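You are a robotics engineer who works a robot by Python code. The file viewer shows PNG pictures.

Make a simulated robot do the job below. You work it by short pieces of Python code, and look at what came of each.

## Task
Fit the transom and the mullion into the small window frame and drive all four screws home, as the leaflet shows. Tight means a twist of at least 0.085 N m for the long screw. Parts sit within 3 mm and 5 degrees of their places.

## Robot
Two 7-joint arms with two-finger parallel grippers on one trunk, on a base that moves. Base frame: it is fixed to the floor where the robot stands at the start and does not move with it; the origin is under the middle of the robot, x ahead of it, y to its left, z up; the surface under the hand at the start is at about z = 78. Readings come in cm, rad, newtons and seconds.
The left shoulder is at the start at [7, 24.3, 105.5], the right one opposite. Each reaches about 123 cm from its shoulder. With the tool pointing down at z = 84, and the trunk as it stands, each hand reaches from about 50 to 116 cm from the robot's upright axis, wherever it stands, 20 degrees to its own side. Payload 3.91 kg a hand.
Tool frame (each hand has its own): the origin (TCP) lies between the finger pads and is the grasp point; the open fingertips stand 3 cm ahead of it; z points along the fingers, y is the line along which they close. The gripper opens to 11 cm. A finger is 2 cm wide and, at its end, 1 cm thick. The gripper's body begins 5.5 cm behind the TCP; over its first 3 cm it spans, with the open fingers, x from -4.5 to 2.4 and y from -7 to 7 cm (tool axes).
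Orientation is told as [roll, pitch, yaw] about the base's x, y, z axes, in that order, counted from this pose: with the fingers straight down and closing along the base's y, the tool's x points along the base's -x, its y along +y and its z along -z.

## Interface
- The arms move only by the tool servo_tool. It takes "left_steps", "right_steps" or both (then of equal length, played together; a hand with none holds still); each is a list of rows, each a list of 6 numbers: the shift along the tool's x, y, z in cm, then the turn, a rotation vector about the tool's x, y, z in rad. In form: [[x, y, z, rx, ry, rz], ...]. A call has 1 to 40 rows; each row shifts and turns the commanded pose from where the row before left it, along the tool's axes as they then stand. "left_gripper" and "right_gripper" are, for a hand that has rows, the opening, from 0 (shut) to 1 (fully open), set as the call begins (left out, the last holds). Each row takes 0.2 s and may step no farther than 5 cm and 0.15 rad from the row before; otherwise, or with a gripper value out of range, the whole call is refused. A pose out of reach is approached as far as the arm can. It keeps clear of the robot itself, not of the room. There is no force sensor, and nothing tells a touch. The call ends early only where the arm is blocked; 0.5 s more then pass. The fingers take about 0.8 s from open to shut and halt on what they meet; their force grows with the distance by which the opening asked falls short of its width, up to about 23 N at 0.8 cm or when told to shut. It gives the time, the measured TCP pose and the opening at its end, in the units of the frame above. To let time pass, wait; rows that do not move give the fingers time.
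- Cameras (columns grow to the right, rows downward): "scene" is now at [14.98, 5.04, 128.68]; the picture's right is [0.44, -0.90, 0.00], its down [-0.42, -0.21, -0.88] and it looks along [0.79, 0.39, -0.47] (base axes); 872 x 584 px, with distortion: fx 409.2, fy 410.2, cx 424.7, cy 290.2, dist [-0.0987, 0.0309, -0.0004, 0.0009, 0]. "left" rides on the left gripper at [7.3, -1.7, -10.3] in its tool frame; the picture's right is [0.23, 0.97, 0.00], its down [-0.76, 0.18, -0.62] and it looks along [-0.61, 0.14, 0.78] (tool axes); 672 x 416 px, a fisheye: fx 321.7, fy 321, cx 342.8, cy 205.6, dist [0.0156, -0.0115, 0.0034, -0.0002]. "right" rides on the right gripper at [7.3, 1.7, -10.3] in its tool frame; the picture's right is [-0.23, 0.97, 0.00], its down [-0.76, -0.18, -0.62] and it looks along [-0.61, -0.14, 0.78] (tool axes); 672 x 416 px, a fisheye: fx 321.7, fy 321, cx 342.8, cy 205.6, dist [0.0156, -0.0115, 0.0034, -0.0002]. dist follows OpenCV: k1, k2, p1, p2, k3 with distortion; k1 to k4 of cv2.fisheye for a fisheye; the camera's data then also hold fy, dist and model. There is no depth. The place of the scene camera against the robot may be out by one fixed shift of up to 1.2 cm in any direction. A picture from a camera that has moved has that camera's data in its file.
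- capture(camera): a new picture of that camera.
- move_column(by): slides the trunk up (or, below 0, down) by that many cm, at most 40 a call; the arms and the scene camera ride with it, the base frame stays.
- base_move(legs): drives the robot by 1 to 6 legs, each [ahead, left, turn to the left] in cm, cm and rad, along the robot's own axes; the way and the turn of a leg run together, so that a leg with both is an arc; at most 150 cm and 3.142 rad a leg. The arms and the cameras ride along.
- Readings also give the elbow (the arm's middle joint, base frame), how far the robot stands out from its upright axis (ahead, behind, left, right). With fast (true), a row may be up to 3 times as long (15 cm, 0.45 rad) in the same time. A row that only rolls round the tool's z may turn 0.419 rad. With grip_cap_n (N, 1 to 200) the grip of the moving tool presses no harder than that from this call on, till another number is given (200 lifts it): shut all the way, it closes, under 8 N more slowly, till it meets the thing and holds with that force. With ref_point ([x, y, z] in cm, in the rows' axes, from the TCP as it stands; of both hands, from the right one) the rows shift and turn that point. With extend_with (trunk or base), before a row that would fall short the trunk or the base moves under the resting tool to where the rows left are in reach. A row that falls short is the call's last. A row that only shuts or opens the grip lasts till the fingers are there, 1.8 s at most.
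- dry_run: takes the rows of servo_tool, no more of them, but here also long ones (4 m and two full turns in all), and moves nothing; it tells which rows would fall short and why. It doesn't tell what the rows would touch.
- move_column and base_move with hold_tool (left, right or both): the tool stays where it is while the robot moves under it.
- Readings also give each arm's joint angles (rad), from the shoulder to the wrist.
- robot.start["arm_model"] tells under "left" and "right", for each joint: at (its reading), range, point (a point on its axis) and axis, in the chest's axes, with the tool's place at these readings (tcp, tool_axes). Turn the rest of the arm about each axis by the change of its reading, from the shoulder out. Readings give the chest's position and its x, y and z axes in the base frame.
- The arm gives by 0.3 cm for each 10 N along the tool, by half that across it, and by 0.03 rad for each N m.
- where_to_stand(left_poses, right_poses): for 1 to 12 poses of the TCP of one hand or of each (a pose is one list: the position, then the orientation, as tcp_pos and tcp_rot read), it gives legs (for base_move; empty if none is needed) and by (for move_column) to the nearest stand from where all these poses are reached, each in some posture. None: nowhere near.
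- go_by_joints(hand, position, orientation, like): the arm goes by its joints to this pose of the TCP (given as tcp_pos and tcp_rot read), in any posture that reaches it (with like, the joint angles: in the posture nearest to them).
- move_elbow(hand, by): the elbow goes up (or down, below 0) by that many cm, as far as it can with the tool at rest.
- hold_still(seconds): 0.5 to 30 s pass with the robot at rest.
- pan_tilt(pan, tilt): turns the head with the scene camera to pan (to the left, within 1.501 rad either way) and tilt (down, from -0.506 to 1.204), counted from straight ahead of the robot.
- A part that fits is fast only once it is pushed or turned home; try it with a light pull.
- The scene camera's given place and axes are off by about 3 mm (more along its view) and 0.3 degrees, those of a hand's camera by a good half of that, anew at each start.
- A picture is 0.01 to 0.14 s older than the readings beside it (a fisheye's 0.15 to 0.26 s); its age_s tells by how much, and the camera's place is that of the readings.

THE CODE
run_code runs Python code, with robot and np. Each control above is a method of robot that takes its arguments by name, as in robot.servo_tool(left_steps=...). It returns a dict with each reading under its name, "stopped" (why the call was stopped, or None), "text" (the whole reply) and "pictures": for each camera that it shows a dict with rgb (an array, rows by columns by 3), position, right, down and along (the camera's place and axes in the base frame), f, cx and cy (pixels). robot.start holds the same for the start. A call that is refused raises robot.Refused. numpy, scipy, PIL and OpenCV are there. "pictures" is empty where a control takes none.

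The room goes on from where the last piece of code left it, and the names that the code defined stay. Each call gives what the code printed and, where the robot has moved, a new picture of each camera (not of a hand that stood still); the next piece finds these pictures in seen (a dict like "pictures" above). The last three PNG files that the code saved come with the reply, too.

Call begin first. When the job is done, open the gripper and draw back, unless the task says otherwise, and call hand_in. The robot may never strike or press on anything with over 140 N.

Request:
begin()

```text
The code runs in /workdir/runs/start0.
clock: 0.0
left_tcp_pos: [44.65, 63.51, 119.81]
left_tcp_rot: [-0.002, 0.002, 0.001]
left_grip_width: 11.0
left_joint angles: [0.614, 2.044, -0.234, 1.984, 2.101, -1.777, 0.269]
left_elbow: [-3.93, 72.79, 127.04]
right_tcp_pos: [53.69, 8.32, 111.13]
right_tcp_rot: [-0.003, 0.001, -0.001]
right_grip_width: 10.97
right_joint angles: [1.655, 0.319, -1.134, 2.028, -1.286, 1.943, -1.36]
right_elbow: [58.98, -37.95, 111.23]
trunk travel left (down, up): [-50.0, 44.0]
robot x, y, heading: [0.13, 0.06, -0.0]
stands out: [67.8, 27.0, 82.4, 46.0]
chest position: [0.74, 0.47, 105.41]
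chest axes: [[1.0, 0.0, -0.0064], [0.0, 1.0, -0.0041], [0.0064, 0.0041, 1.0]]
head pan, tilt: [0.457, 0.482]
at 0 s; pictures: scene, right, left
```

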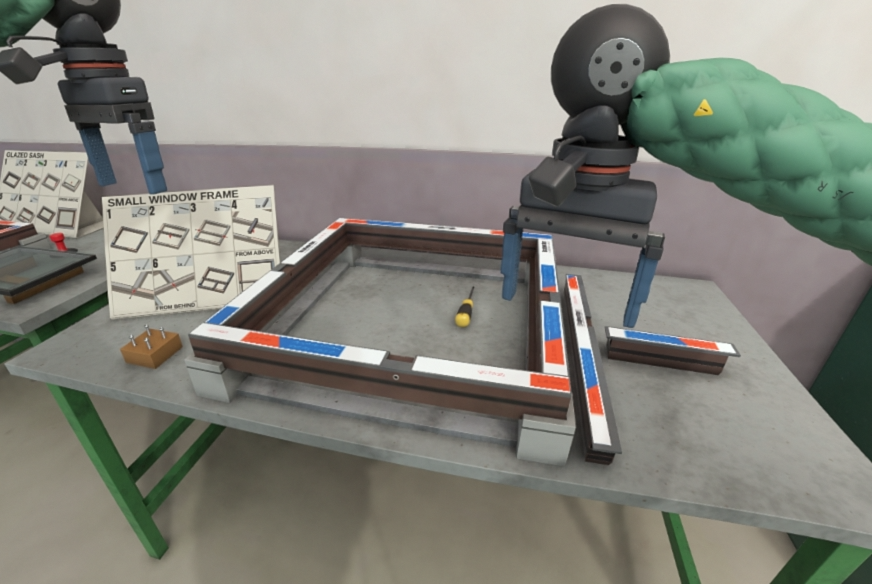

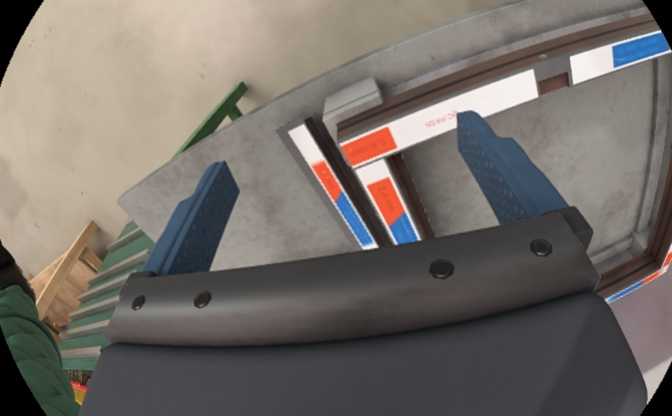

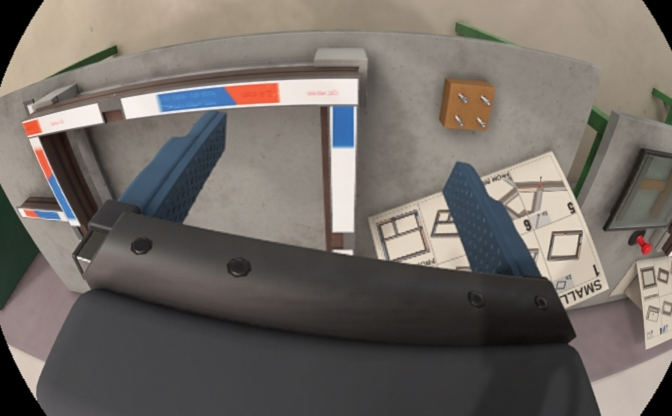

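```python
import cv2, json
from PIL import Image
print(robot.start.keys())
for k,v in robot.start.items():
    if k not in('pictures','text'): print(k,v)
for k,v in robot.start['pictures'].items():
    print(k,{a:b for a,b in v.items() if a!='rgb'})
im=robot.start['pictures']['scene']['rgb']
c=im[175:330,90:290]
Image.fromarray(cv2.resize(c,None,fx=6,fy=6,interpolation=cv2.INTER_CUBIC)).save('a.png')
```

```text
dict_keys(['stopped', 'text', 'clock', 'left_tcp_pos', 'left_tcp_rot', 'left_grip_width', 'left_joint angles', 'left_elbow', 'right_tcp_pos', 'right_tcp_rot', 'right_grip_width', 'right_joint angles', 'right_elbow', 'trunk travel left (down, up)', 'robot x, y, heading', 'stands out', 'chest position', 'chest axes', 'head pan, tilt', 'pictures', 'arm_model'])
stopped None
clock 0.0
left_tcp_pos [44.65, 63.51, 119.81]
left_tcp_rot [-0.002, 0.002, 0.001]
left_grip_width 11.0
left_joint angles [0.614, 2.044, -0.234, 1.984, 2.101, -1.777, 0.269]
left_elbow [-3.93, 72.79, 127.04]
right_tcp_pos [53.69, 8.32, 111.13]
right_tcp_rot [-0.003, 0.001, -0.001]
right_grip_width 10.97
right_joint angles [1.655, 0.319, -1.134, 2.028, -1.286, 1.943, -1.36]
right_elbow [58.98, -37.95, 111.23]
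trunk travel left (down, up) [-50.0, 44.0]
robot x, y, heading [0.13, 0.06, -0.0]
stands out [67.8, 27.0, 82.4, 46.0]
chest position [0.74, 0.47, 105.41]
chest axes [[1.0, 0.0, -0.0064], [0.0, 1.0, -0.0041], [0.0064, 0.0041, 1.0]]
head pan, tilt [0.457, 0.482]
arm_model {'left': {'at': [0.61401, 2.04378, -0.2337, 1.98374, 2.10138, -1.77762, 0.2693], 'range': [[-1.15192, 2.96706], [-0.40143, 2.56563], [-2.56563, 2.56563], [0.03491, 2.51327], [-2.86234, 2.86234], [-2.00713, 2.00713], [-3.00197, 3.00197]], 'point': [[6.32, 15.15, 0.18], [6.32, 23.81, 0.21], [2.02, 38.23, 6.29], [-4.62, 72.26, 21.94], [10.87, 71.26, 27.23], [42.82, 62.38, 34.51], [42.88, 62.42, 29.02]], 'axis': [[0.0, -1.0, -0.0041], [0.8137, -0.0024, 0.5813], [0.2649, -0.8886, -0.3744], [0.315, 0.4467, -0.8374], [-0.9411, 0.2614, -0.2146], [-0.2656, -0.964, -0.0098], [-0.0118, -0.0069, 0.9999]], 'slides': [False, False, False, False, False, False, False], 'tcp': [43.04, 62.51, 15.52], 'tool_axes': [[-0.9999, -0.0003, -0.0118], [-0.0004, 1.0, 0.0069], [0.0118, 0.0069, -0.9999]]}, 'right': {'at': [1.65387, 0.3187, -1.13377, 2.02877, -1.28578, 1.94255, -1.35996], 'range': [[-1.15192, 2.96706], [-0.40143, 2.56563], [-2.56563, 2.56563], [0.03491, 2.51327], [-2.86234, 2.86234], [-2.00713, 2.00713], [-3.00197, 3.00197]], 'point': [[6.32, -16.02, 0.05], [6.32, -24.69, 0.01], [21.67, -29.77, 1.37], [58.39, -38.46, 6.2], [58.76, -23.58, 13.08], [52.02, 7.27, 25.55], [52.08, 7.31, 20.05]], 'axis': [[0.0, -1.0, -0.0041], [0.0893, 0.0041, -0.996], [0.9459, -0.3136, 0.0835], [-0.213, -0.4057, 0.8888], [-0.1987, 0.9087, 0.3672], [-0.9779, -0.2085, -0.0131], [0.0119, 0.0069, -0.9999]], 'slides': [False, False, False, False, False, False, False], 'tcp': [52.24, 7.4, 6.55], 'tool_axes': [[-0.9999, 0.0008, -0.0119], [0.0007,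 1.0, 0.007], [0.0119, 0.0069, -0.9999]]}}
scene {'position': array([ 14.98,   5.04, 128.68]), 'right': array([ 0.4415, -0.8972,  0.0009]), 'down': array([-0.4215, -0.2083, -0.8826]), 'along': array([ 0.7921,  0.3893, -0.4702]), 'f': 409.2, 'cx': 424.7, 'cy': 290.2, 'fy': 410.2, 'dist': array([-0.0987,  0.0309, -0.0004,  0.0009,  0.    ]), 'model': 'radial', 'age_s': 0.088}
right {'position': array([ 46.48,  10.03, 121.53]), 'right': array([ 0.2283,  0.9736, -0.0021]), 'down': array([ 0.7611, -0.1771,  0.6239]), 'along': array([ 0.6071, -0.144 , -0.7815]), 'f': 321.7, 'cx': 342.8, 'cy': 205.6, 'fy': 321.0, 'dist': array([ 0.0156, -0.0115,  0.0034, -0.0002]), 'model': 'fisheye', 'age_s': 0.18}
left {'position': array([ 37.38,  61.74, 130.15]), 'right': array([-0.228 ,  0.9737, -0.0014]), 'down': array([0.7612, 0.1791, 0.6234]), 'along': array([ 0.6071,  0.1411, -0.782 ]), 'f': 321.7, 'cx': 342.8, 'cy': 205.6, 'fy': 321.0, 'dist': array([ 0.0156, -0.0115,  0.0034, -0.0002]), 'model': 'fisheye', 'age_s': 0.184}
at 0 s; pictures: a.png
```

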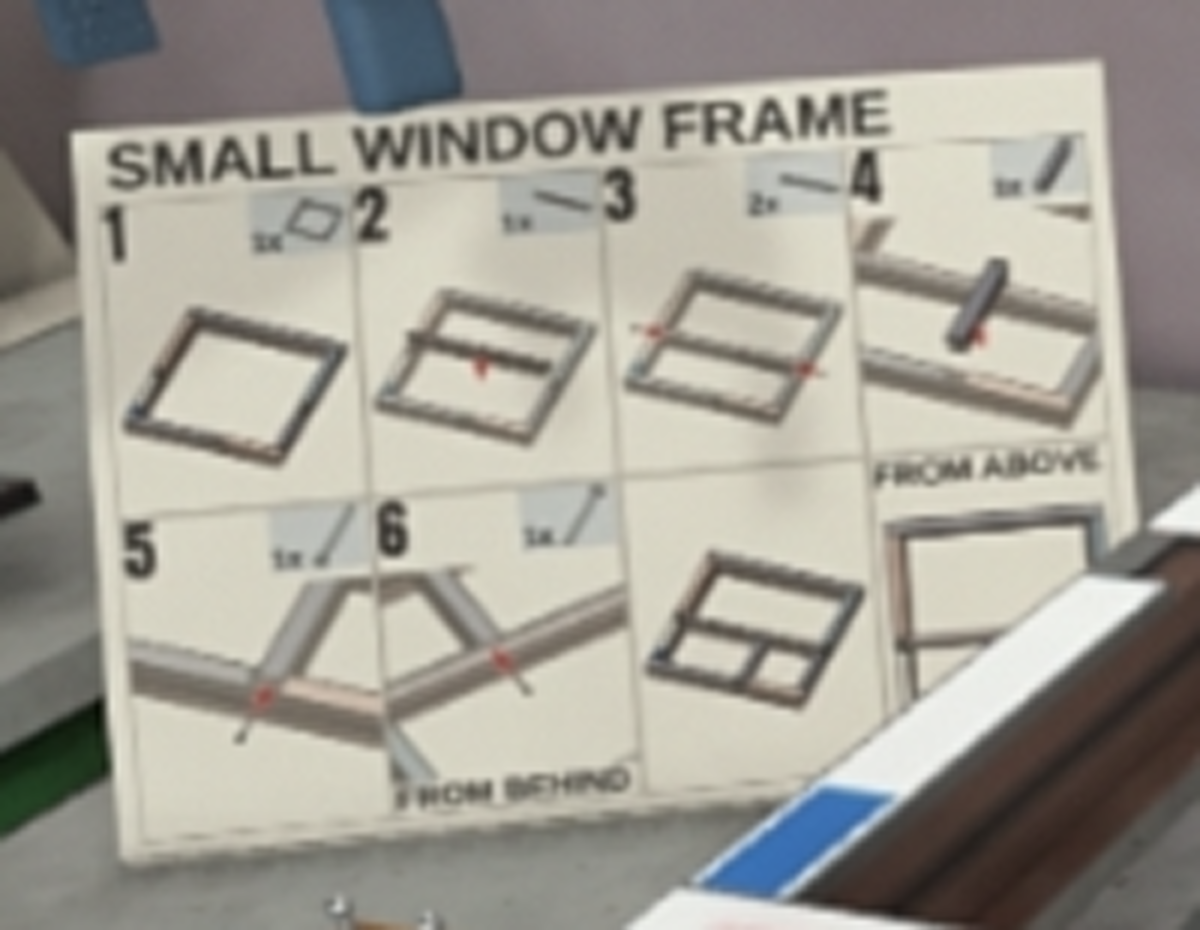

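```python
lib = r'''
import numpy as np, cv2, time
from PIL import Image
from scipy.spatial.transform import Rotation as Rot
R0=np.diag([-1.,1.,-1.])
def rpy2R(r): return Rot.from_euler('xyz',r).as_matrix()@R0
def R2rpy(R): return Rot.from_matrix(R@R0.T).as_euler('xyz')
def Kof(p): return np.array([[p['f'],0,p['cx']],[0,p.get('fy',p['f']),p['cy']],[0,0,1.]])
def Rc(p):
    M=np.array([p['right'],p['down'],p['along']],float)
    u,s,vt=np.linalg.svd(M); return u@vt
def proj(p,X):
    X=np.atleast_2d(np.array(X,float)); Y=(X-p['position'])@Rc(p).T
    d=np.array(p['dist'],float)
    if p['model']=='fisheye':
        r=np.hypot(Y[:,0],Y[:,1]); th=np.arctan2(r,Y[:,2])
        td=th*(1+d[0]*th**2+d[1]*th**4+d[2]*th**6+d[3]*th**8)
        s=td/np.maximum(r,1e-9)
        return np.c_[p['f']*Y[:,0]*s+p['cx'],p['fy']*Y[:,1]*s+p['cy']]
    x=Y[:,0]/Y[:,2];y=Y[:,1]/Y[:,2];r2=x*x+y*y
    k=1+d[0]*r2+d[1]*r2**2+d[4]*r2**3
    xd=x*k+2*d[2]*x*y+d[3]*(r2+2*x*x); yd=y*k+d[2]*(r2+2*y*y)+2*d[3]*x*y
    return np.c_[p['f']*xd+p['cx'],p['fy']*yd+p['cy']]
def ray(p,uv):
    uv=np.array(uv,float); d=np.array(p['dist'],float)
    x=(uv[0]-p['cx'])/p['f'];y=(uv[1]-p['cy'])/p['fy']
    if p['model']=='fisheye':
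        td=np.hypot(x,y);th=td
        for i in range(20): th=td/(1+d[0]*th**2+d[1]*th**4+d[2]*th**6+d[3]*th**8)
        v=np.array([x/max(td,1e-9)*np.sin(th),y/max(td,1e-9)*np.sin(th),np.cos(th)])
    else:
        u=cv2.undistortPointsIter(uv.reshape(1,1,2),Kof(p),d,None,None,(3,50,1e-9)).ravel()
        v=np.array([u[0],u[1],1]);v/=np.linalg.norm(v)
    return Rc(p).T@v
def onz(p,uv,z):
    r=ray(p,uv);o=np.array(p['position']);return o+r*(z-o[2])/r[2]
def onplane(p,uv,pt,n):
    r=ray(p,uv);o=np.array(p['position']);n=np.array(n,float);return o+r*((np.array(pt)-o)@n)/(r@n)
def tri(obs):
    A=np.zeros((3,3));b=np.zeros(3)
    for p,uv in obs:
        r=ray(p,uv);M=np.eye(3)-np.outer(r,r);A+=M;b+=M@np.array(p['position'])
    X=np.linalg.solve(A,b)
    return X,[np.round(proj(p,X)[0]-np.array(uv),1) for p,uv in obs]
def crop(p,x0,y0,x1,y1,s=4,name='a.png',pts=None,grid=True,gamma=1.0):
    im=p['rgb'] if isinstance(p,dict) else p
    x0=max(0,int(x0));y0=max(0,int(y0));x1=int(x1);y1=int(y1)
    c=im[y0:y1,x0:x1]
    if gamma!=1: c=(255*(c/255.)**gamma).astype(np.uint8)
    c=cv2.resize(c,None,fx=s,fy=s,interpolation=cv2.INTER_CUBIC)
    c=np.ascontiguousarray(c)
    if grid:
        st=10 if s>=5 else 20 if s>=2.5 else 50
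        for x in range((x0//st+1)*st,x1,st):
            X=int((x-x0+.5)*s);cv2.line(c,(X,0),(X,8),(255,255,0),1);cv2.putText(c,str(x),(X-12,20),0,.38,(255,255,0),1)
        for y in range((y0//st+1)*st,y1,st):
            Y=int((y-y0+.5)*s);cv2.line(c,(0,Y),(8,Y),(255,255,0),1);cv2.putText(c,str(y),(10,Y+4),0,.38,(255,255,0),1)
    if pts is not None:
        for u in np.atleast_2d(pts):
            X=int(round((u[0]-x0+.5)*s-.5));Y=int(round((u[1]-y0+.5)*s-.5));cv2.drawMarker(c,(X,Y),(0,255,0),cv2.MARKER_CROSS,9,1)
    if name: Image.fromarray(c).save(name)
    return c
def ortho(p,o,ex,ey,w,h,ppc=20,name='a.png',gamma=1.0,tick=None,pts=None):
    # picture of the plane o+u*ex+v*ey, u in w=(u0,u1) to the right, v in h=(v0,v1) downward
    o=np.array(o,float);ex=np.array(ex,float);ey=np.array(ey,float)
    us=w[0]+(np.arange(int(abs(w[1]-w[0])*ppc)))/ppc*np.sign(w[1]-w[0]);vs=h[0]+(np.arange(int(abs(h[1]-h[0])*ppc)))/ppc*np.sign(h[1]-h[0])
    U,V=np.meshgrid(us,vs);X=o+U.reshape(-1,1)*ex+V.reshape(-1,1)*ey
    uv=proj(p,X).astype(np.float32)
    im=p['rgb']
    if gamma!=1: im=(255*(im/255.)**gamma).astype(np.uint8)
    c=cv2.remap(im,uv[:,0].reshape(U.shape),uv[:,1].reshape(U.shape),cv2.INTER_CUBIC)
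    if tick is None: tick=1 if ppc>=35 else 2 if ppc>=18 else 5
    if tick:
        for x in np.arange(np.ceil(min(w)/tick)*tick,max(w),tick):
            X=int(round(abs(x-w[0])*ppc));cv2.line(c,(X,0),(X,8),(255,255,0),1);cv2.putText(c,'%g'%round(x,2),(X-8,20),0,.38,(255,255,0),1)
        for y in np.arange(np.ceil(min(h)/tick)*tick,max(h),tick):
            Y=int(round(abs(y-h[0])*ppc));cv2.line(c,(0,Y),(8,Y),(255,255,0),1);cv2.putText(c,'%g'%round(y,2),(10,Y+4),0,.38,(255,255,0),1)
    if pts is not None:
        for u in pts:
            cv2.drawMarker(c,(int(round(abs(u[0]-w[0])*ppc)),int(round(abs(u[1]-h[0])*ppc))),(0,255,0),cv2.MARKER_CROSS,9,1)
    if name: Image.fromarray(c).save(name)
    return c
def top(p,z,xr,yr,ppc=20,name='a.png',**k):
    # seen from above, robot at the bottom: columns = y (falling), rows = x (falling)
    return ortho(p,[0,0,z],[0,1,0],[1,0,0],(yr[1],yr[0]),(xr[1],xr[0]),ppc,name,**k)
'''
open('lib.py','w').write(lib); exec(lib)
np.set_printoptions(precision=3,suppress=True,linewidth=160)
S0=robot.start['pictures']
s=S0['scene'];l=S0['left'];r=S0['right']
print('frame near-left top', tri([(s,(191,333)),(l,(358,79))]))
print('frame near-right top', tri([(s,(570,391)),(r,(341,146))]))
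print('notch near', tri([(s,(411,369)),(r,(535,70)),(l,(103,103))]))
print('hole near', tri([(s,(396,377)),(r,(543,57))]))
for n,uv in [('screwblock',(150,345)),('leafletBL',(110,319)),('driver handle',(464,316)),('driver tip',(473,287)),('transom near',(600,462)),('mull',(608,358)),('mull',(722,375)),('table nl',(5,365)),('table',(870,540)),('table',(712,280))]:
    print(n,onz(s,uv,78))
top(s,88,(35,125),(-30,100),8,'a.png')
```

```text
frame near-left top (array([48.114, 66.177, 90.094]), [array([ 0.1, -0.1]), array([ 0.1, -0.1])])
frame near-right top (array([63.024,  5.83 , 89.445]), [array([-0.4,  0. ]), array([-0.4,  0.2])])
notch near (array([57.233, 28.309, 90.047]), [array([-1.4, -1.8]), array([-3.1, -0.9]), array([0.2, 0.1])])
hole near (array([56.416, 30.516, 88.24 ]), [array([-1.6, -1.4]), array([-2.7, -0.3])])
screwblock [51.041 89.511 78.   ]
leafletBL [ 52.91  109.255  78.   ]
driver handle [92.879 32.991 78.   ]
driver tip [107.717  36.214  78.   ]
transom near [62.852 -0.792 78.   ]
mull [90.552  0.433 78.   ]
mull [ 94.451 -21.066  78.   ]
table nl [ 31.988 110.69   78.   ]
table [ 64.782 -33.667  78.   ]
table [142.772 -24.796  78.   ]
at 0 s; pictures: a.png
```

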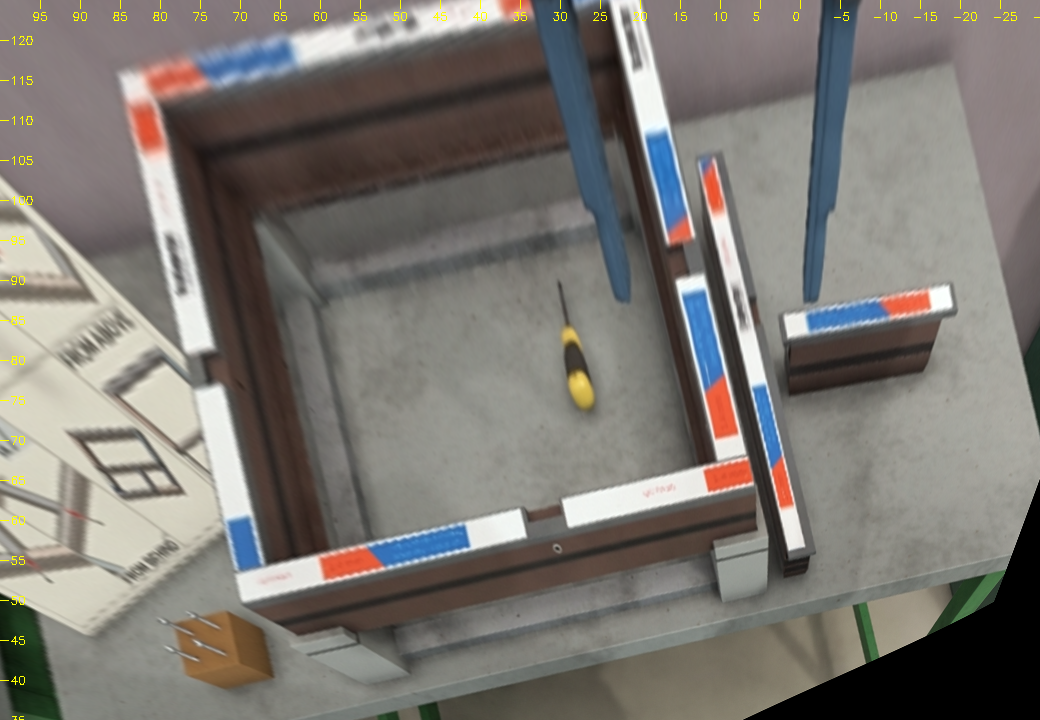

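```python
print('BL',tri([(s,(110,319)),(l,(554,151))]))
print('TL',tri([(s,(102,197)),(l,(609,289))]))
print('BR',onz(l,(369,217),78),onz(l,(369,217),79))
crop(l,360,60,640,320,4,'a.png')
crop(s,100,300,260,410,6,'b.png')
crop(s,520,220,760,480,4,'c.png')
```

```text
BL (array([ 53.93 , 112.47 ,  76.471]), [array([-0.6,  0.2]), array([-0.5,  0.4])])
TL (array([ 66.99 , 123.328, 103.054]), [array([ 0.2, -0.1]), array([ 0.1, -0.2])])
BR [79.63  77.315 78.   ] [78.82  77.017 79.   ]
at 0 s; pictures: a.png, b.png, c.png
```

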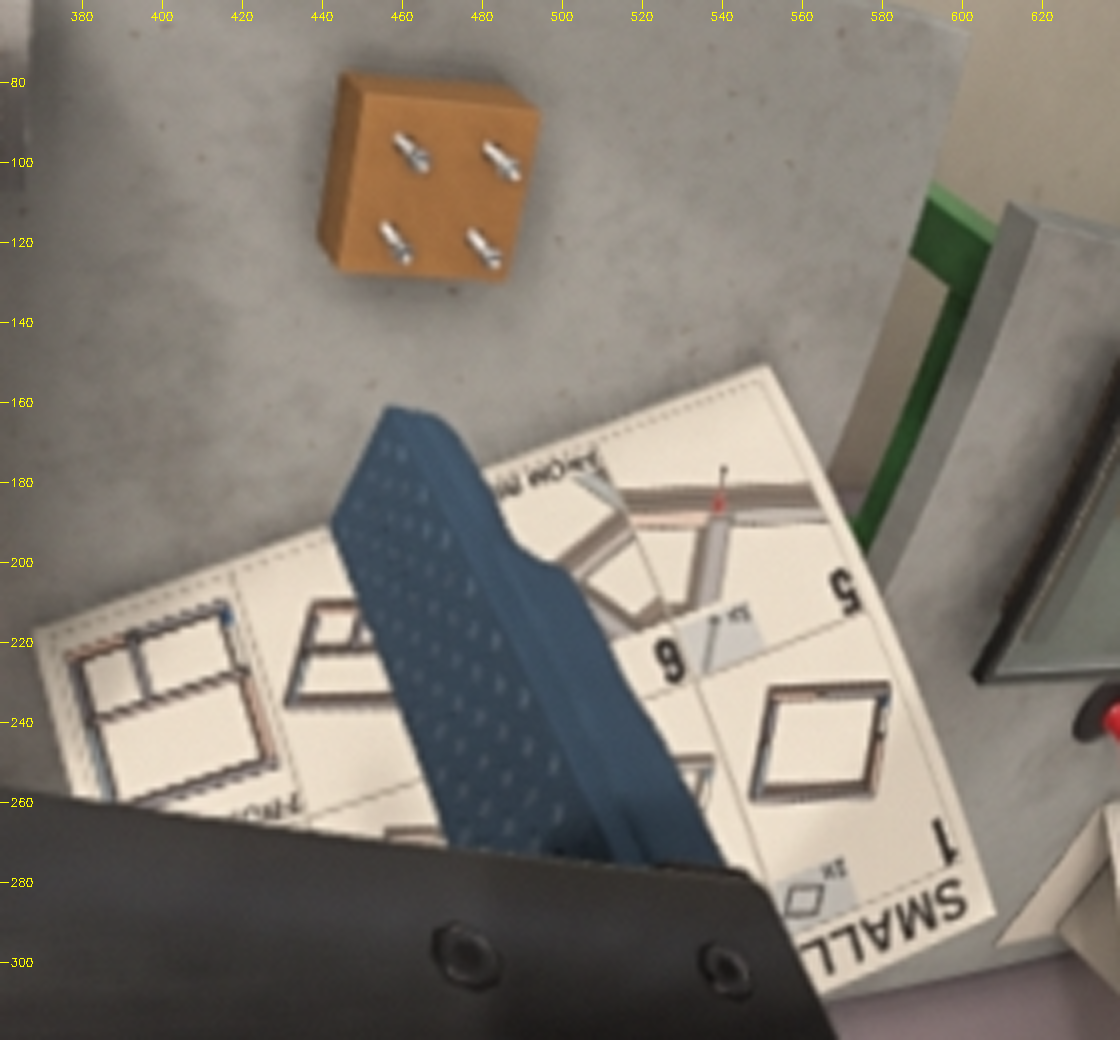

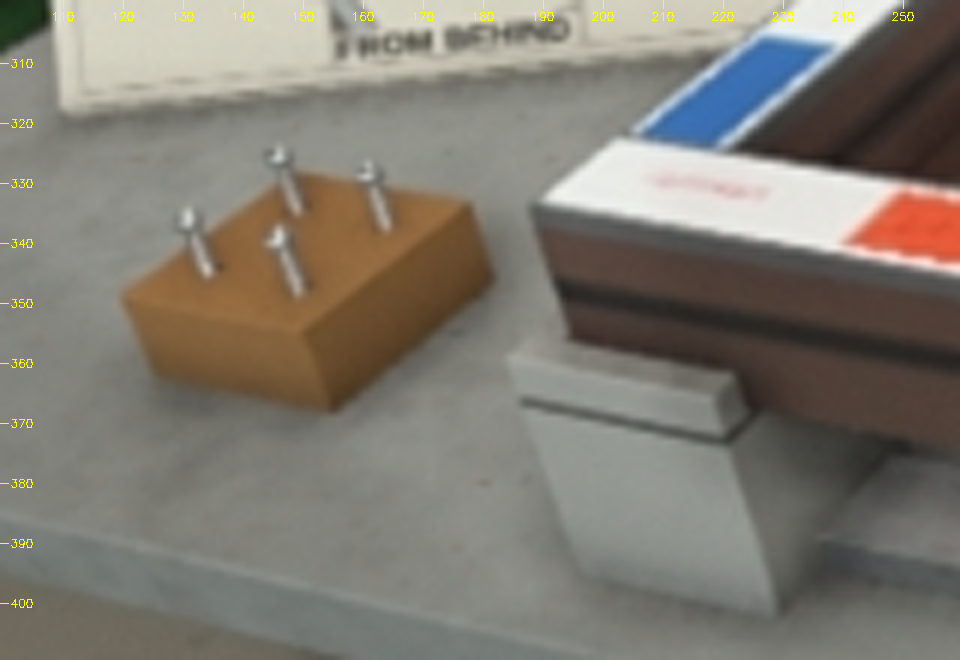

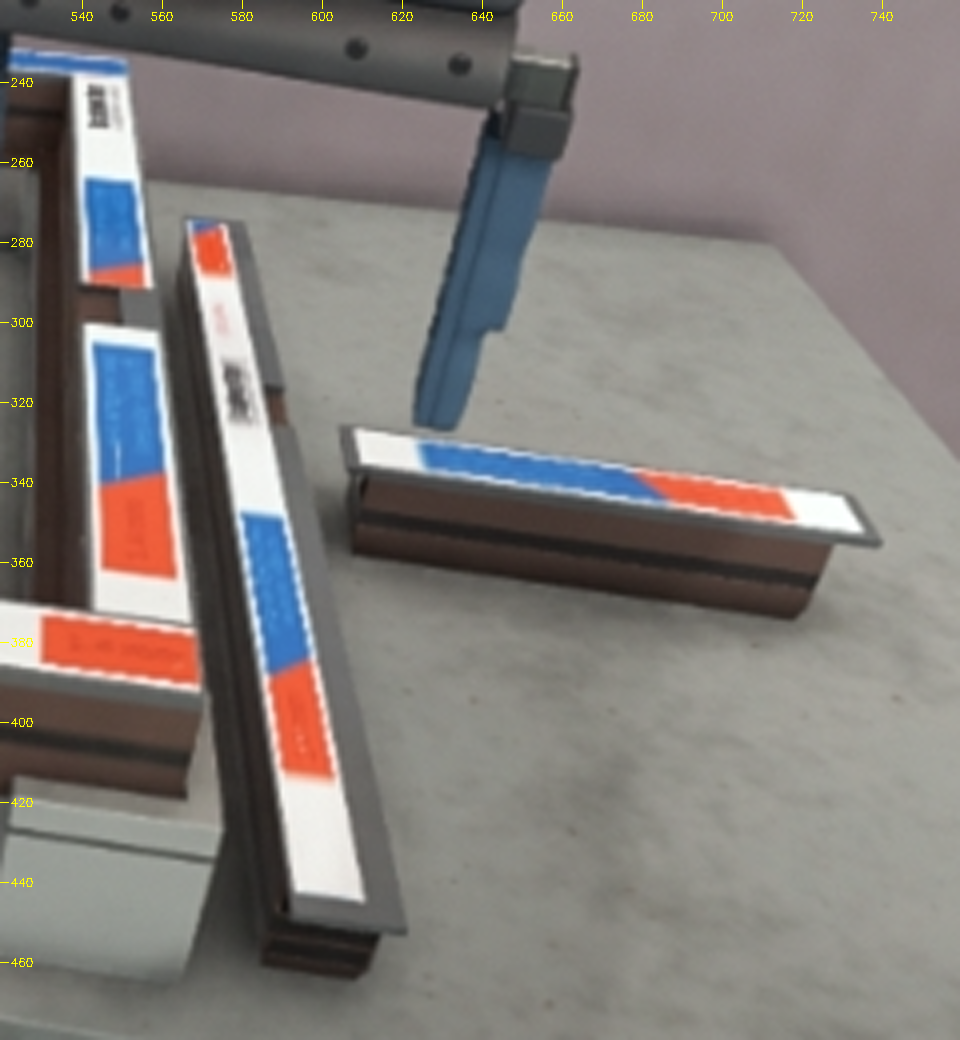

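```python
lib2 = r'''
ST={}
def upd(r):
    for k,v in r.items():
        if k not in('pictures','text'): ST[k]=v
    if r.get('stopped'): print('STOPPED:',r['stopped'])
    return r
def pose(h): return np.array(ST[h+'_tcp_pos'],float),rpy2R(ST[h+'_tcp_rot'])
def Rz(a): return Rot.from_euler('z',a).as_matrix()
def Ry(a): return Rot.from_euler('y',a).as_matrix()
def Rx(a): return Rot.from_euler('x',a).as_matrix()
def RR(yaw,tilt=0,roll=0,spin=0):
    # degrees: fingers tilted from straight down toward the heading yaw; spin about the tool's z
    return Rz(np.radians(yaw))@Ry(-np.radians(tilt))@Rx(np.radians(roll))@R0@Rz(np.radians(spin))
def mkrows(p0,R_0,wps,step=3.,rstep=0.12):
    rows=[];p=np.array(p0,float);R=R_0
    for (p1,R1) in wps:
        p1=np.array(p1,float)
        rv=Rot.from_matrix(R.T@R1).as_rotvec()
        n=max(1,int(np.ceil(np.linalg.norm(p1-p)/step)),int(np.ceil(np.linalg.norm(rv)/rstep)))
        d=(p1-p)/n;dR=Rot.from_rotvec(rv/n).as_matrix()
        for i in range(n):
            rows.append([float(x) for x in np.r_[R.T@d,rv/n]]);R=R@dR
        p=p1;R=R1
    return rows
def send(h,rows,grip=None,**k):
    for i in range(0,len(rows),40):
        a={h+'_steps':rows[i:i+40]}
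        if grip is not None: a[h+'_gripper']=grip
        r=upd(robot.servo_tool(**a,**k))
        if r.get('stopped'): break
    return r
def go(h,p=None,R=None,step=3.,rstep=0.12,grip=None,via=(),quiet=False,**k):
    p0,R_0=pose(h)
    if p is None:p=p0
    if R is None:R=R_0
    r=send(h,mkrows(p0,R_0,list(via)+[(p,R)],step,rstep),grip,**k)
    p1,R1=pose(h)
    if not quiet: print(h,'at',p1,'err',p1-np.array(p),'rot err',np.degrees(Rot.from_matrix(R1@R.T).as_rotvec()).round(2),'w',ST[h+'_grip_width'],'q',ST[h+'_joint angles'])
    return r
def dry(h,p,R,via=()):
    p0,R_0=pose(h)
    rows=mkrows(p0,R_0,list(via)+[(p,R)],15,0.4)
    r=robot.dry_run(**{h+'_steps':rows});print(r['text']);return r
def grip(h,g,**k):
    r=upd(robot.servo_tool(**{h+'_steps':[[0]*6],h+'_gripper':g},**k));print(h,'width',ST[h+'_grip_width']);return r
def cap(c):
    r=robot.capture(camera=c);upd(r);return r['pictures'][c]
CAMP={'left':np.array([7.3,-1.7,-10.3]),'right':np.array([7.3,1.7,-10.3])}
CAMR={}
for h in('left','right'):
    Rt=rpy2R(robot.start[h+'_tcp_rot']);P=robot.start['pictures'][h]
    CAMR[h]=Rc(P)@Rt; CAMP[h]=Rt.T@(P['position']-np.array(robot.start[h+'_tcp_pos']))
def vcam(h,p,R):
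    P=dict(robot.start['pictures'][h]);M=CAMR[h]@R.T
    P.update(position=np.array(p)+R@CAMP[h],right=M[0],down=M[1],along=M[2]);return P
def look(h,X,R,d,uv=(336,120)):
    P=vcam(h,np.zeros(3),R);return np.array(X)-d*ray(P,uv)-R@CAMP[h]
'''
open('lib2.py','w').write(lib2); exec(lib2)
upd(robot.start)
print(CAMP,CAMR)
R=RR(36,35)
p=look('left',(73.8,100.5,90),R,42,(336,120));print(p)
dry('left',p,R)
```

```text
{'left': array([  7.292,  -1.783, -10.322]), 'right': array([  7.222,   1.672, -10.398])} {'left': array([[ 0.227,  0.974, -0.   ],
       [-0.76 ,  0.177, -0.625],
       [-0.609,  0.142,  0.78 ]]), 'right': array([[-0.227,  0.974, -0.001],
       [-0.761, -0.178, -0.624],
       [-0.608, -0.141,  0.781]])}
[ 55.317  85.639 107.847]
every row is in reach
at 0 s; pictures: scene
```

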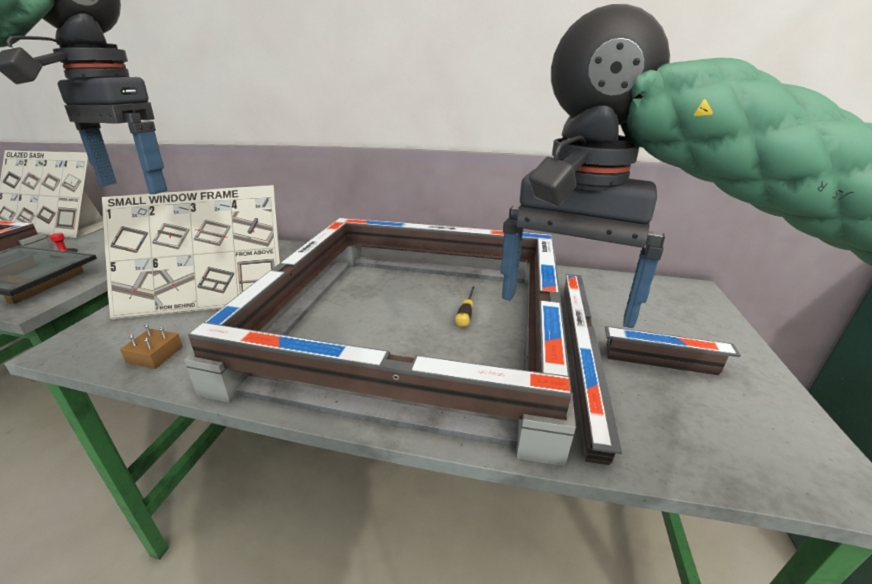

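```python
go('left',p,R)
L1=cap('left')
BL=np.array([53.93,112.47,76.47]);TL=np.array([66.99,123.33,103.05]);BR=onz(l,(369,217),76.5)
ex=(BR-BL)/np.linalg.norm(BR-BL);ey=(BL-TL);ey-=ex*(ex@ey);H=np.linalg.norm(ey);ey/=H;print(np.linalg.norm(BR-BL),H)
ortho(L1,TL,ex,ey,(-2,48),(-2,34),26,'a.png')
```

```text
left at [ 55.19  85.78 107.8 ] err [-0.127  0.141 -0.047] rot err [ 0.   -0.08 -0.11] w 11.0 q [0.75, 1.986, -0.686, 1.833, 1.503, -1.1, 0.705]
43.92015887200062 31.538639578515166
at 2 s; pictures: scene, left, a.png
```

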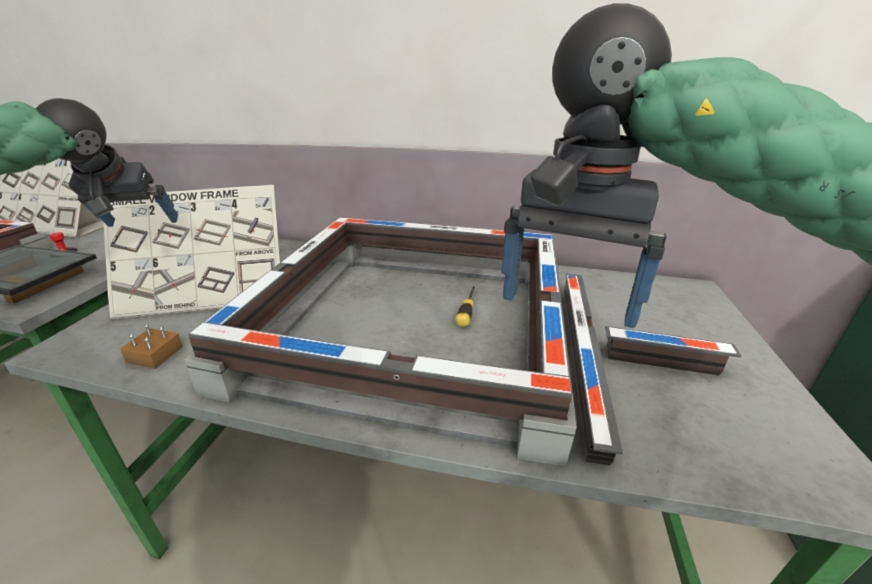

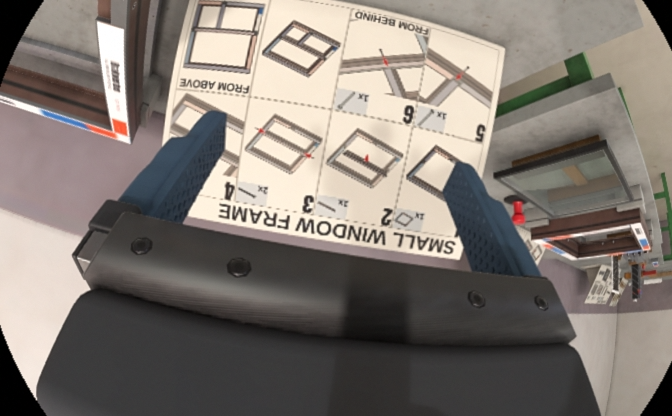

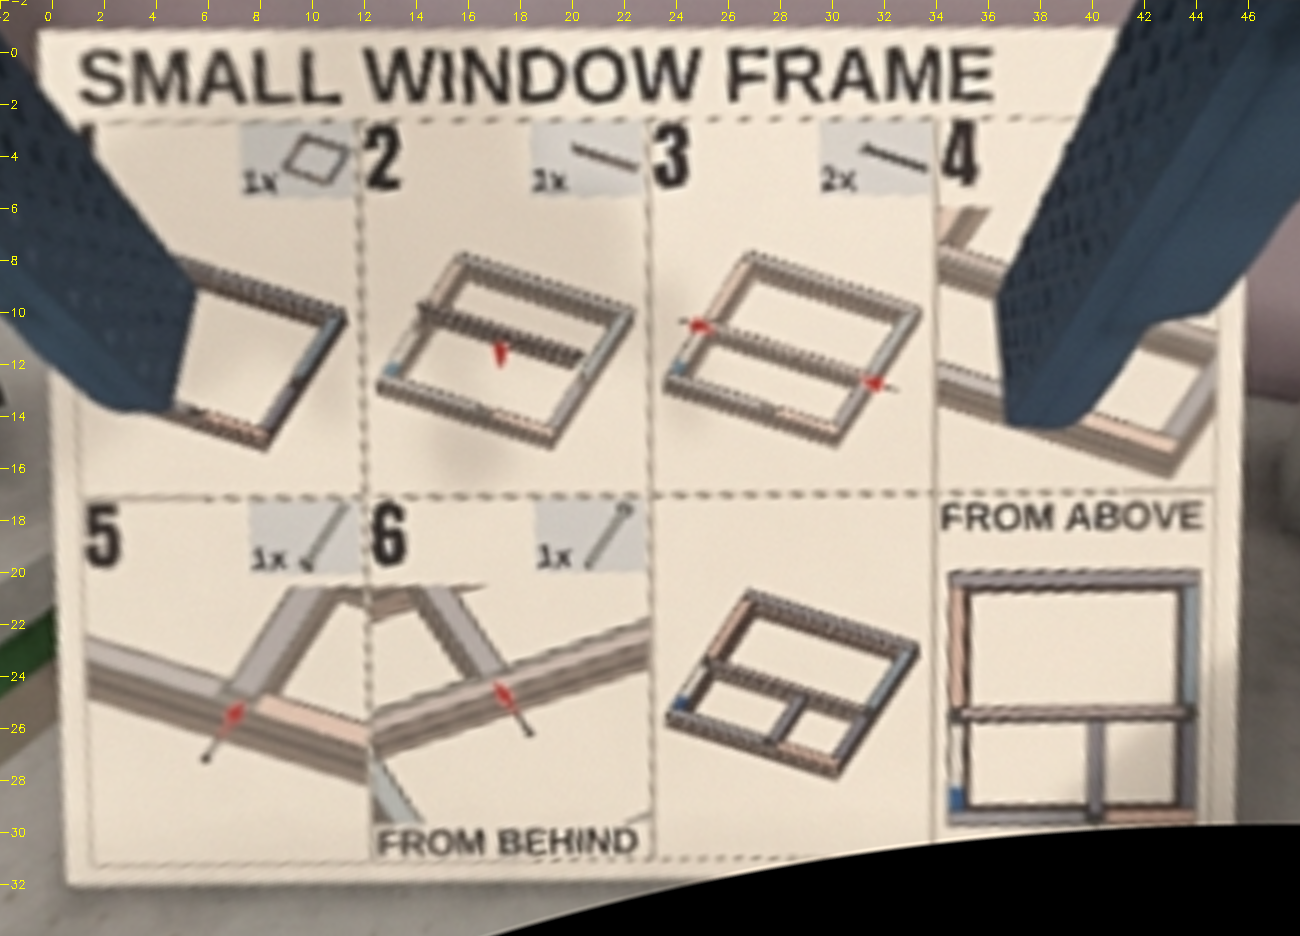

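```python
LL=[]
for i,(u,v) in enumerate([(34,9),(37,23),(13,23)]):
    X=TL+ex*u+ey*v
    R=RR(36,38)
    p=look('left',X,R,25,(336,115))
    n=np.cross(ex,ey);print(p,'dist to leaflet',(p-TL)@n)
    go('left',p,R)
    P=cap('left');LL.append(P)
    ortho(P,TL,ex,ey,(u-13,u+13),(v-9,v+9),45,'abc'[i]+'.png')
```

```text
[ 76.203  87.963 104.218] dist to leaflet -12.74677256892764
left at [ 76.36  87.72 104.22] err [ 0.157 -0.243  0.002] rot err [-0.01  0.01  0.04] w 11.0 q [0.84, 1.281, -0.318, 1.457, 0.922, -1.499, 0.525]
[72.092 80.968 92.421] dist to leaflet -12.746772568927634
left at [71.94 81.03 92.74] err [-0.152  0.062  0.319] rot err [-0.08 -0.04 -0.03] w 11.0 q [0.38, 1.504, -0.264, 1.719, 1.035, -1.229, 0.852]
[57.384 99.933 92.404] dist to leaflet -12.74677256892763
left at [57.27 99.96 92.37] err [-0.114  0.027 -0.034] rot err [-0.08 -0.04 -0.03] w 11.0 q [0.449, 1.939, -0.799, 1.56, 1.571, -0.656, 0.557]
at 10 s; pictures: scene, left, a.png, b.png, c.png
```

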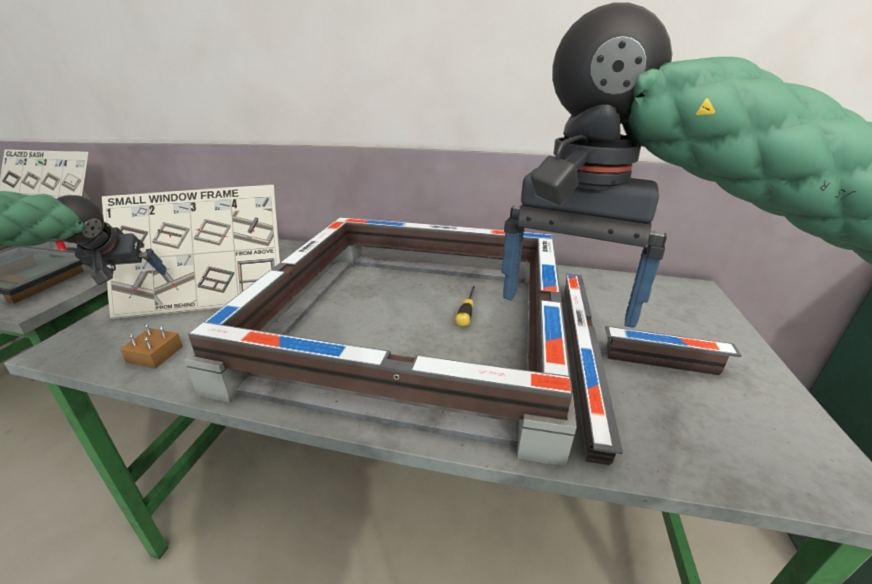

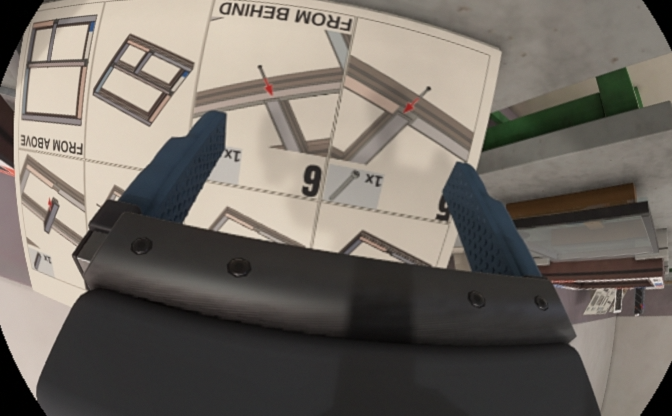

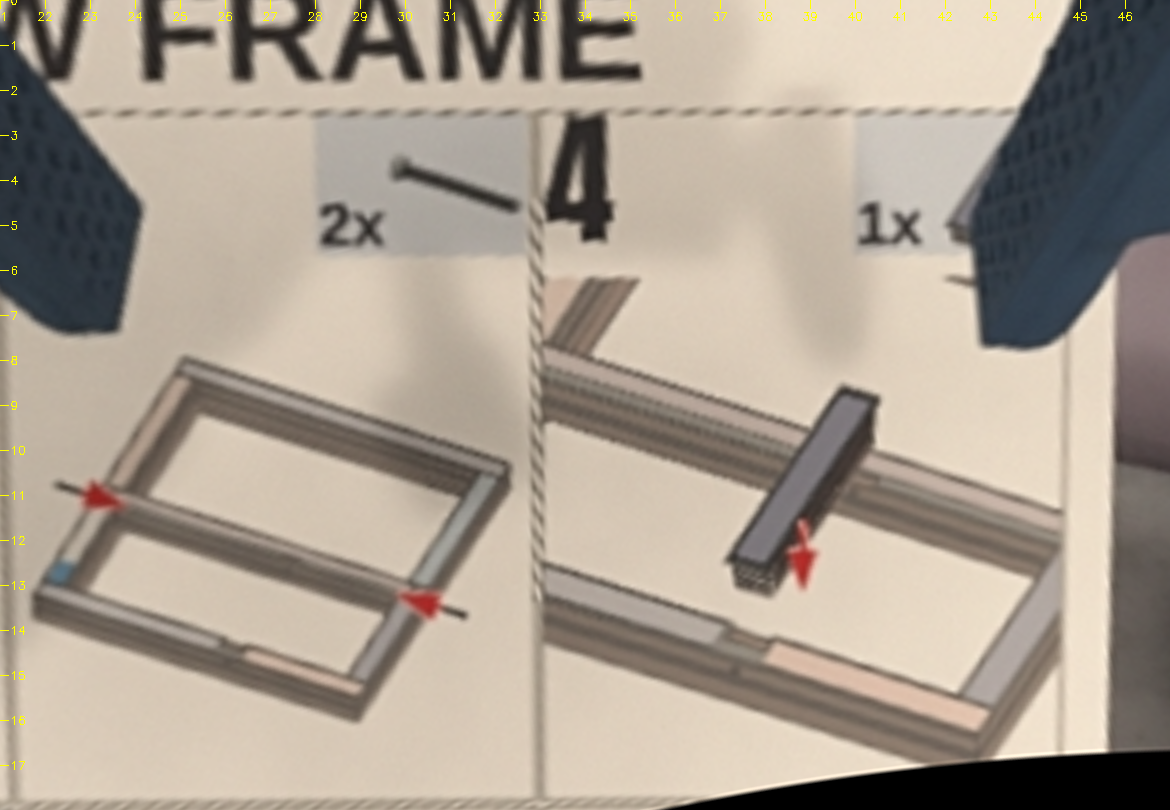

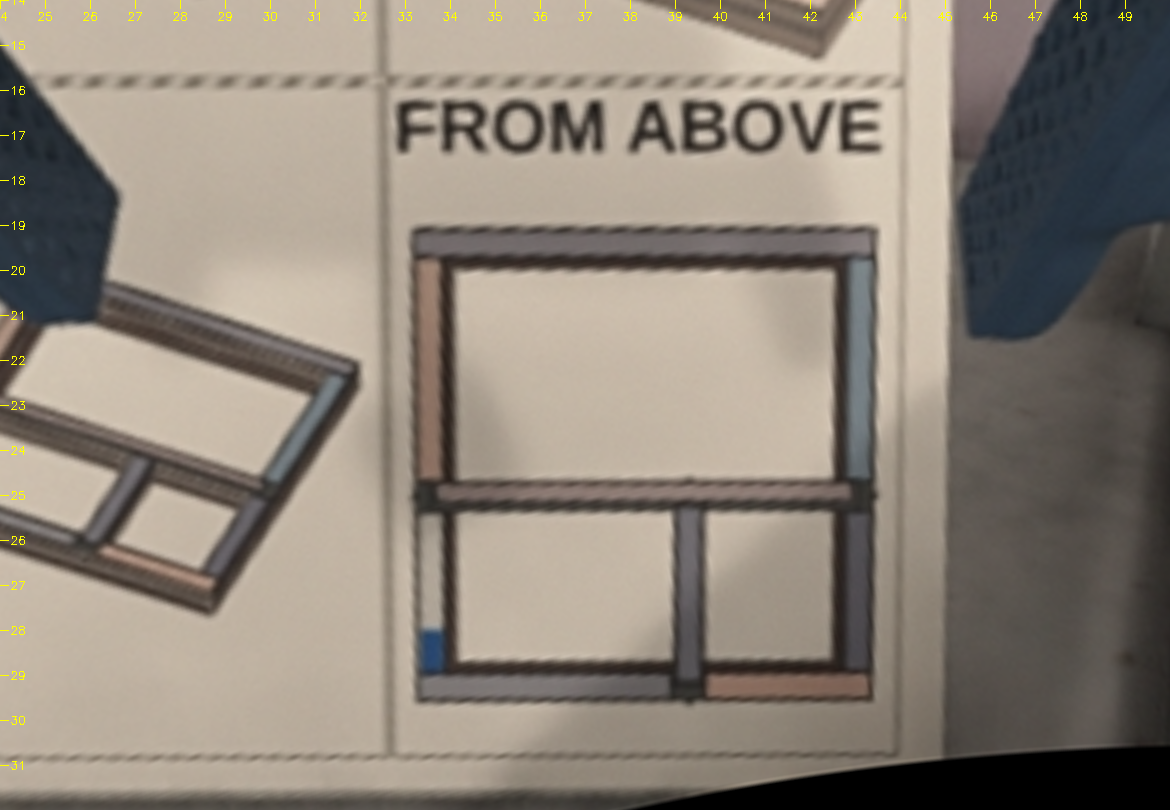

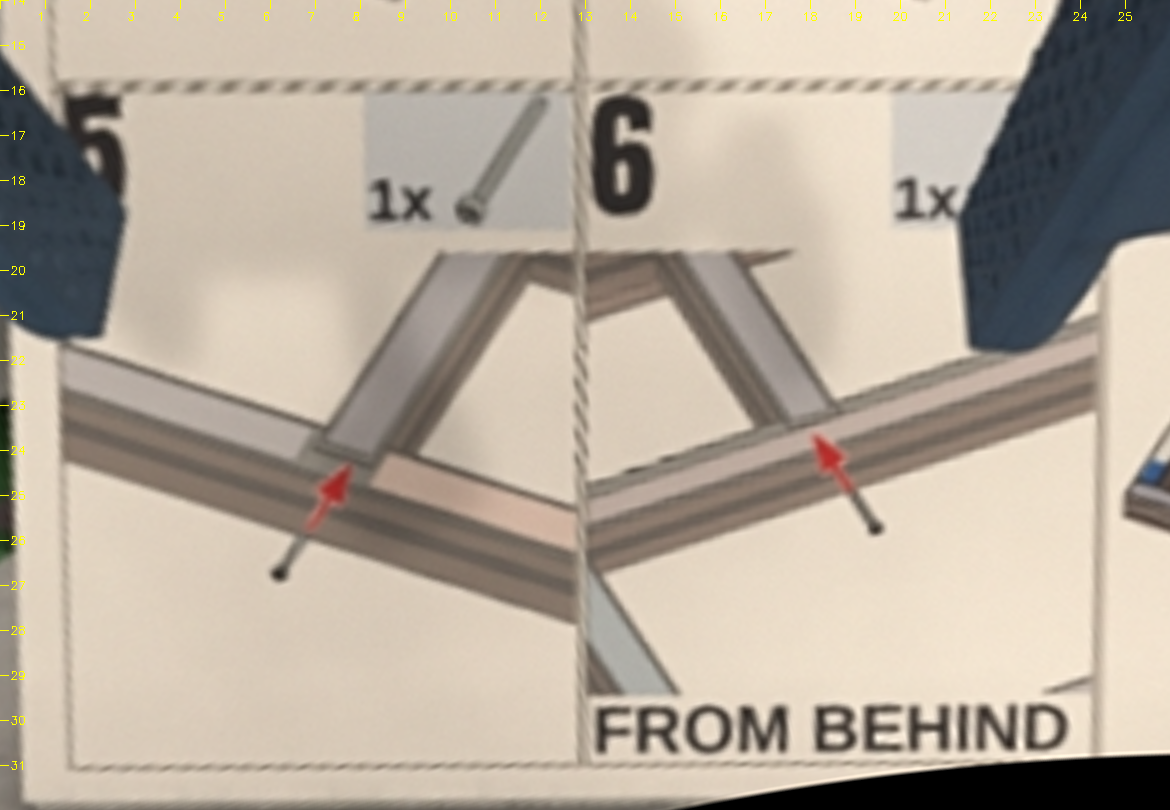

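```python
go('left',(50,95,103),RR(25,10))
X=np.array([52,88,83.])
R=RR(14,-15)
p=look('left',X,R,22,(336,100));print(p)
go('left',p,R)
B1=cap('left')
crop(B1,230,10,450,200,5,'a.png')
R=RR(14,15)
p=look('left',X,R,22,(336,100));print(p)
go('left',p,R)
B2=cap('left')
crop(B2,230,10,450,200,5,'b.png')
```

```text
left at [ 49.9   94.79 103.05] err [-0.1  -0.21  0.05] rot err [ 0.14 -0.16  0.16] w 11.0 q [0.475, 2.019, -0.644, 1.515, 1.948, -1.292, 0.126]
[54.388 89.139 93.034]
left at [54.56 89.27 92.96] err [ 0.172  0.131 -0.074] rot err [-0.07  0.05 -0.  ] w 11.0 q [-0.005, 1.824, -0.187, 1.421, 1.864, -1.681, 0.051]
[49.183 87.841 92.986]
left at [49.25 87.65 92.93] err [ 0.067 -0.191 -0.056] rot err [-0.23  0.23  0.11] w 11.0 q [0.522, 2.063, -0.855, 1.758, 1.939, -0.976, 0.054]
at 14 s; pictures: scene, left, a.png, b.png
```

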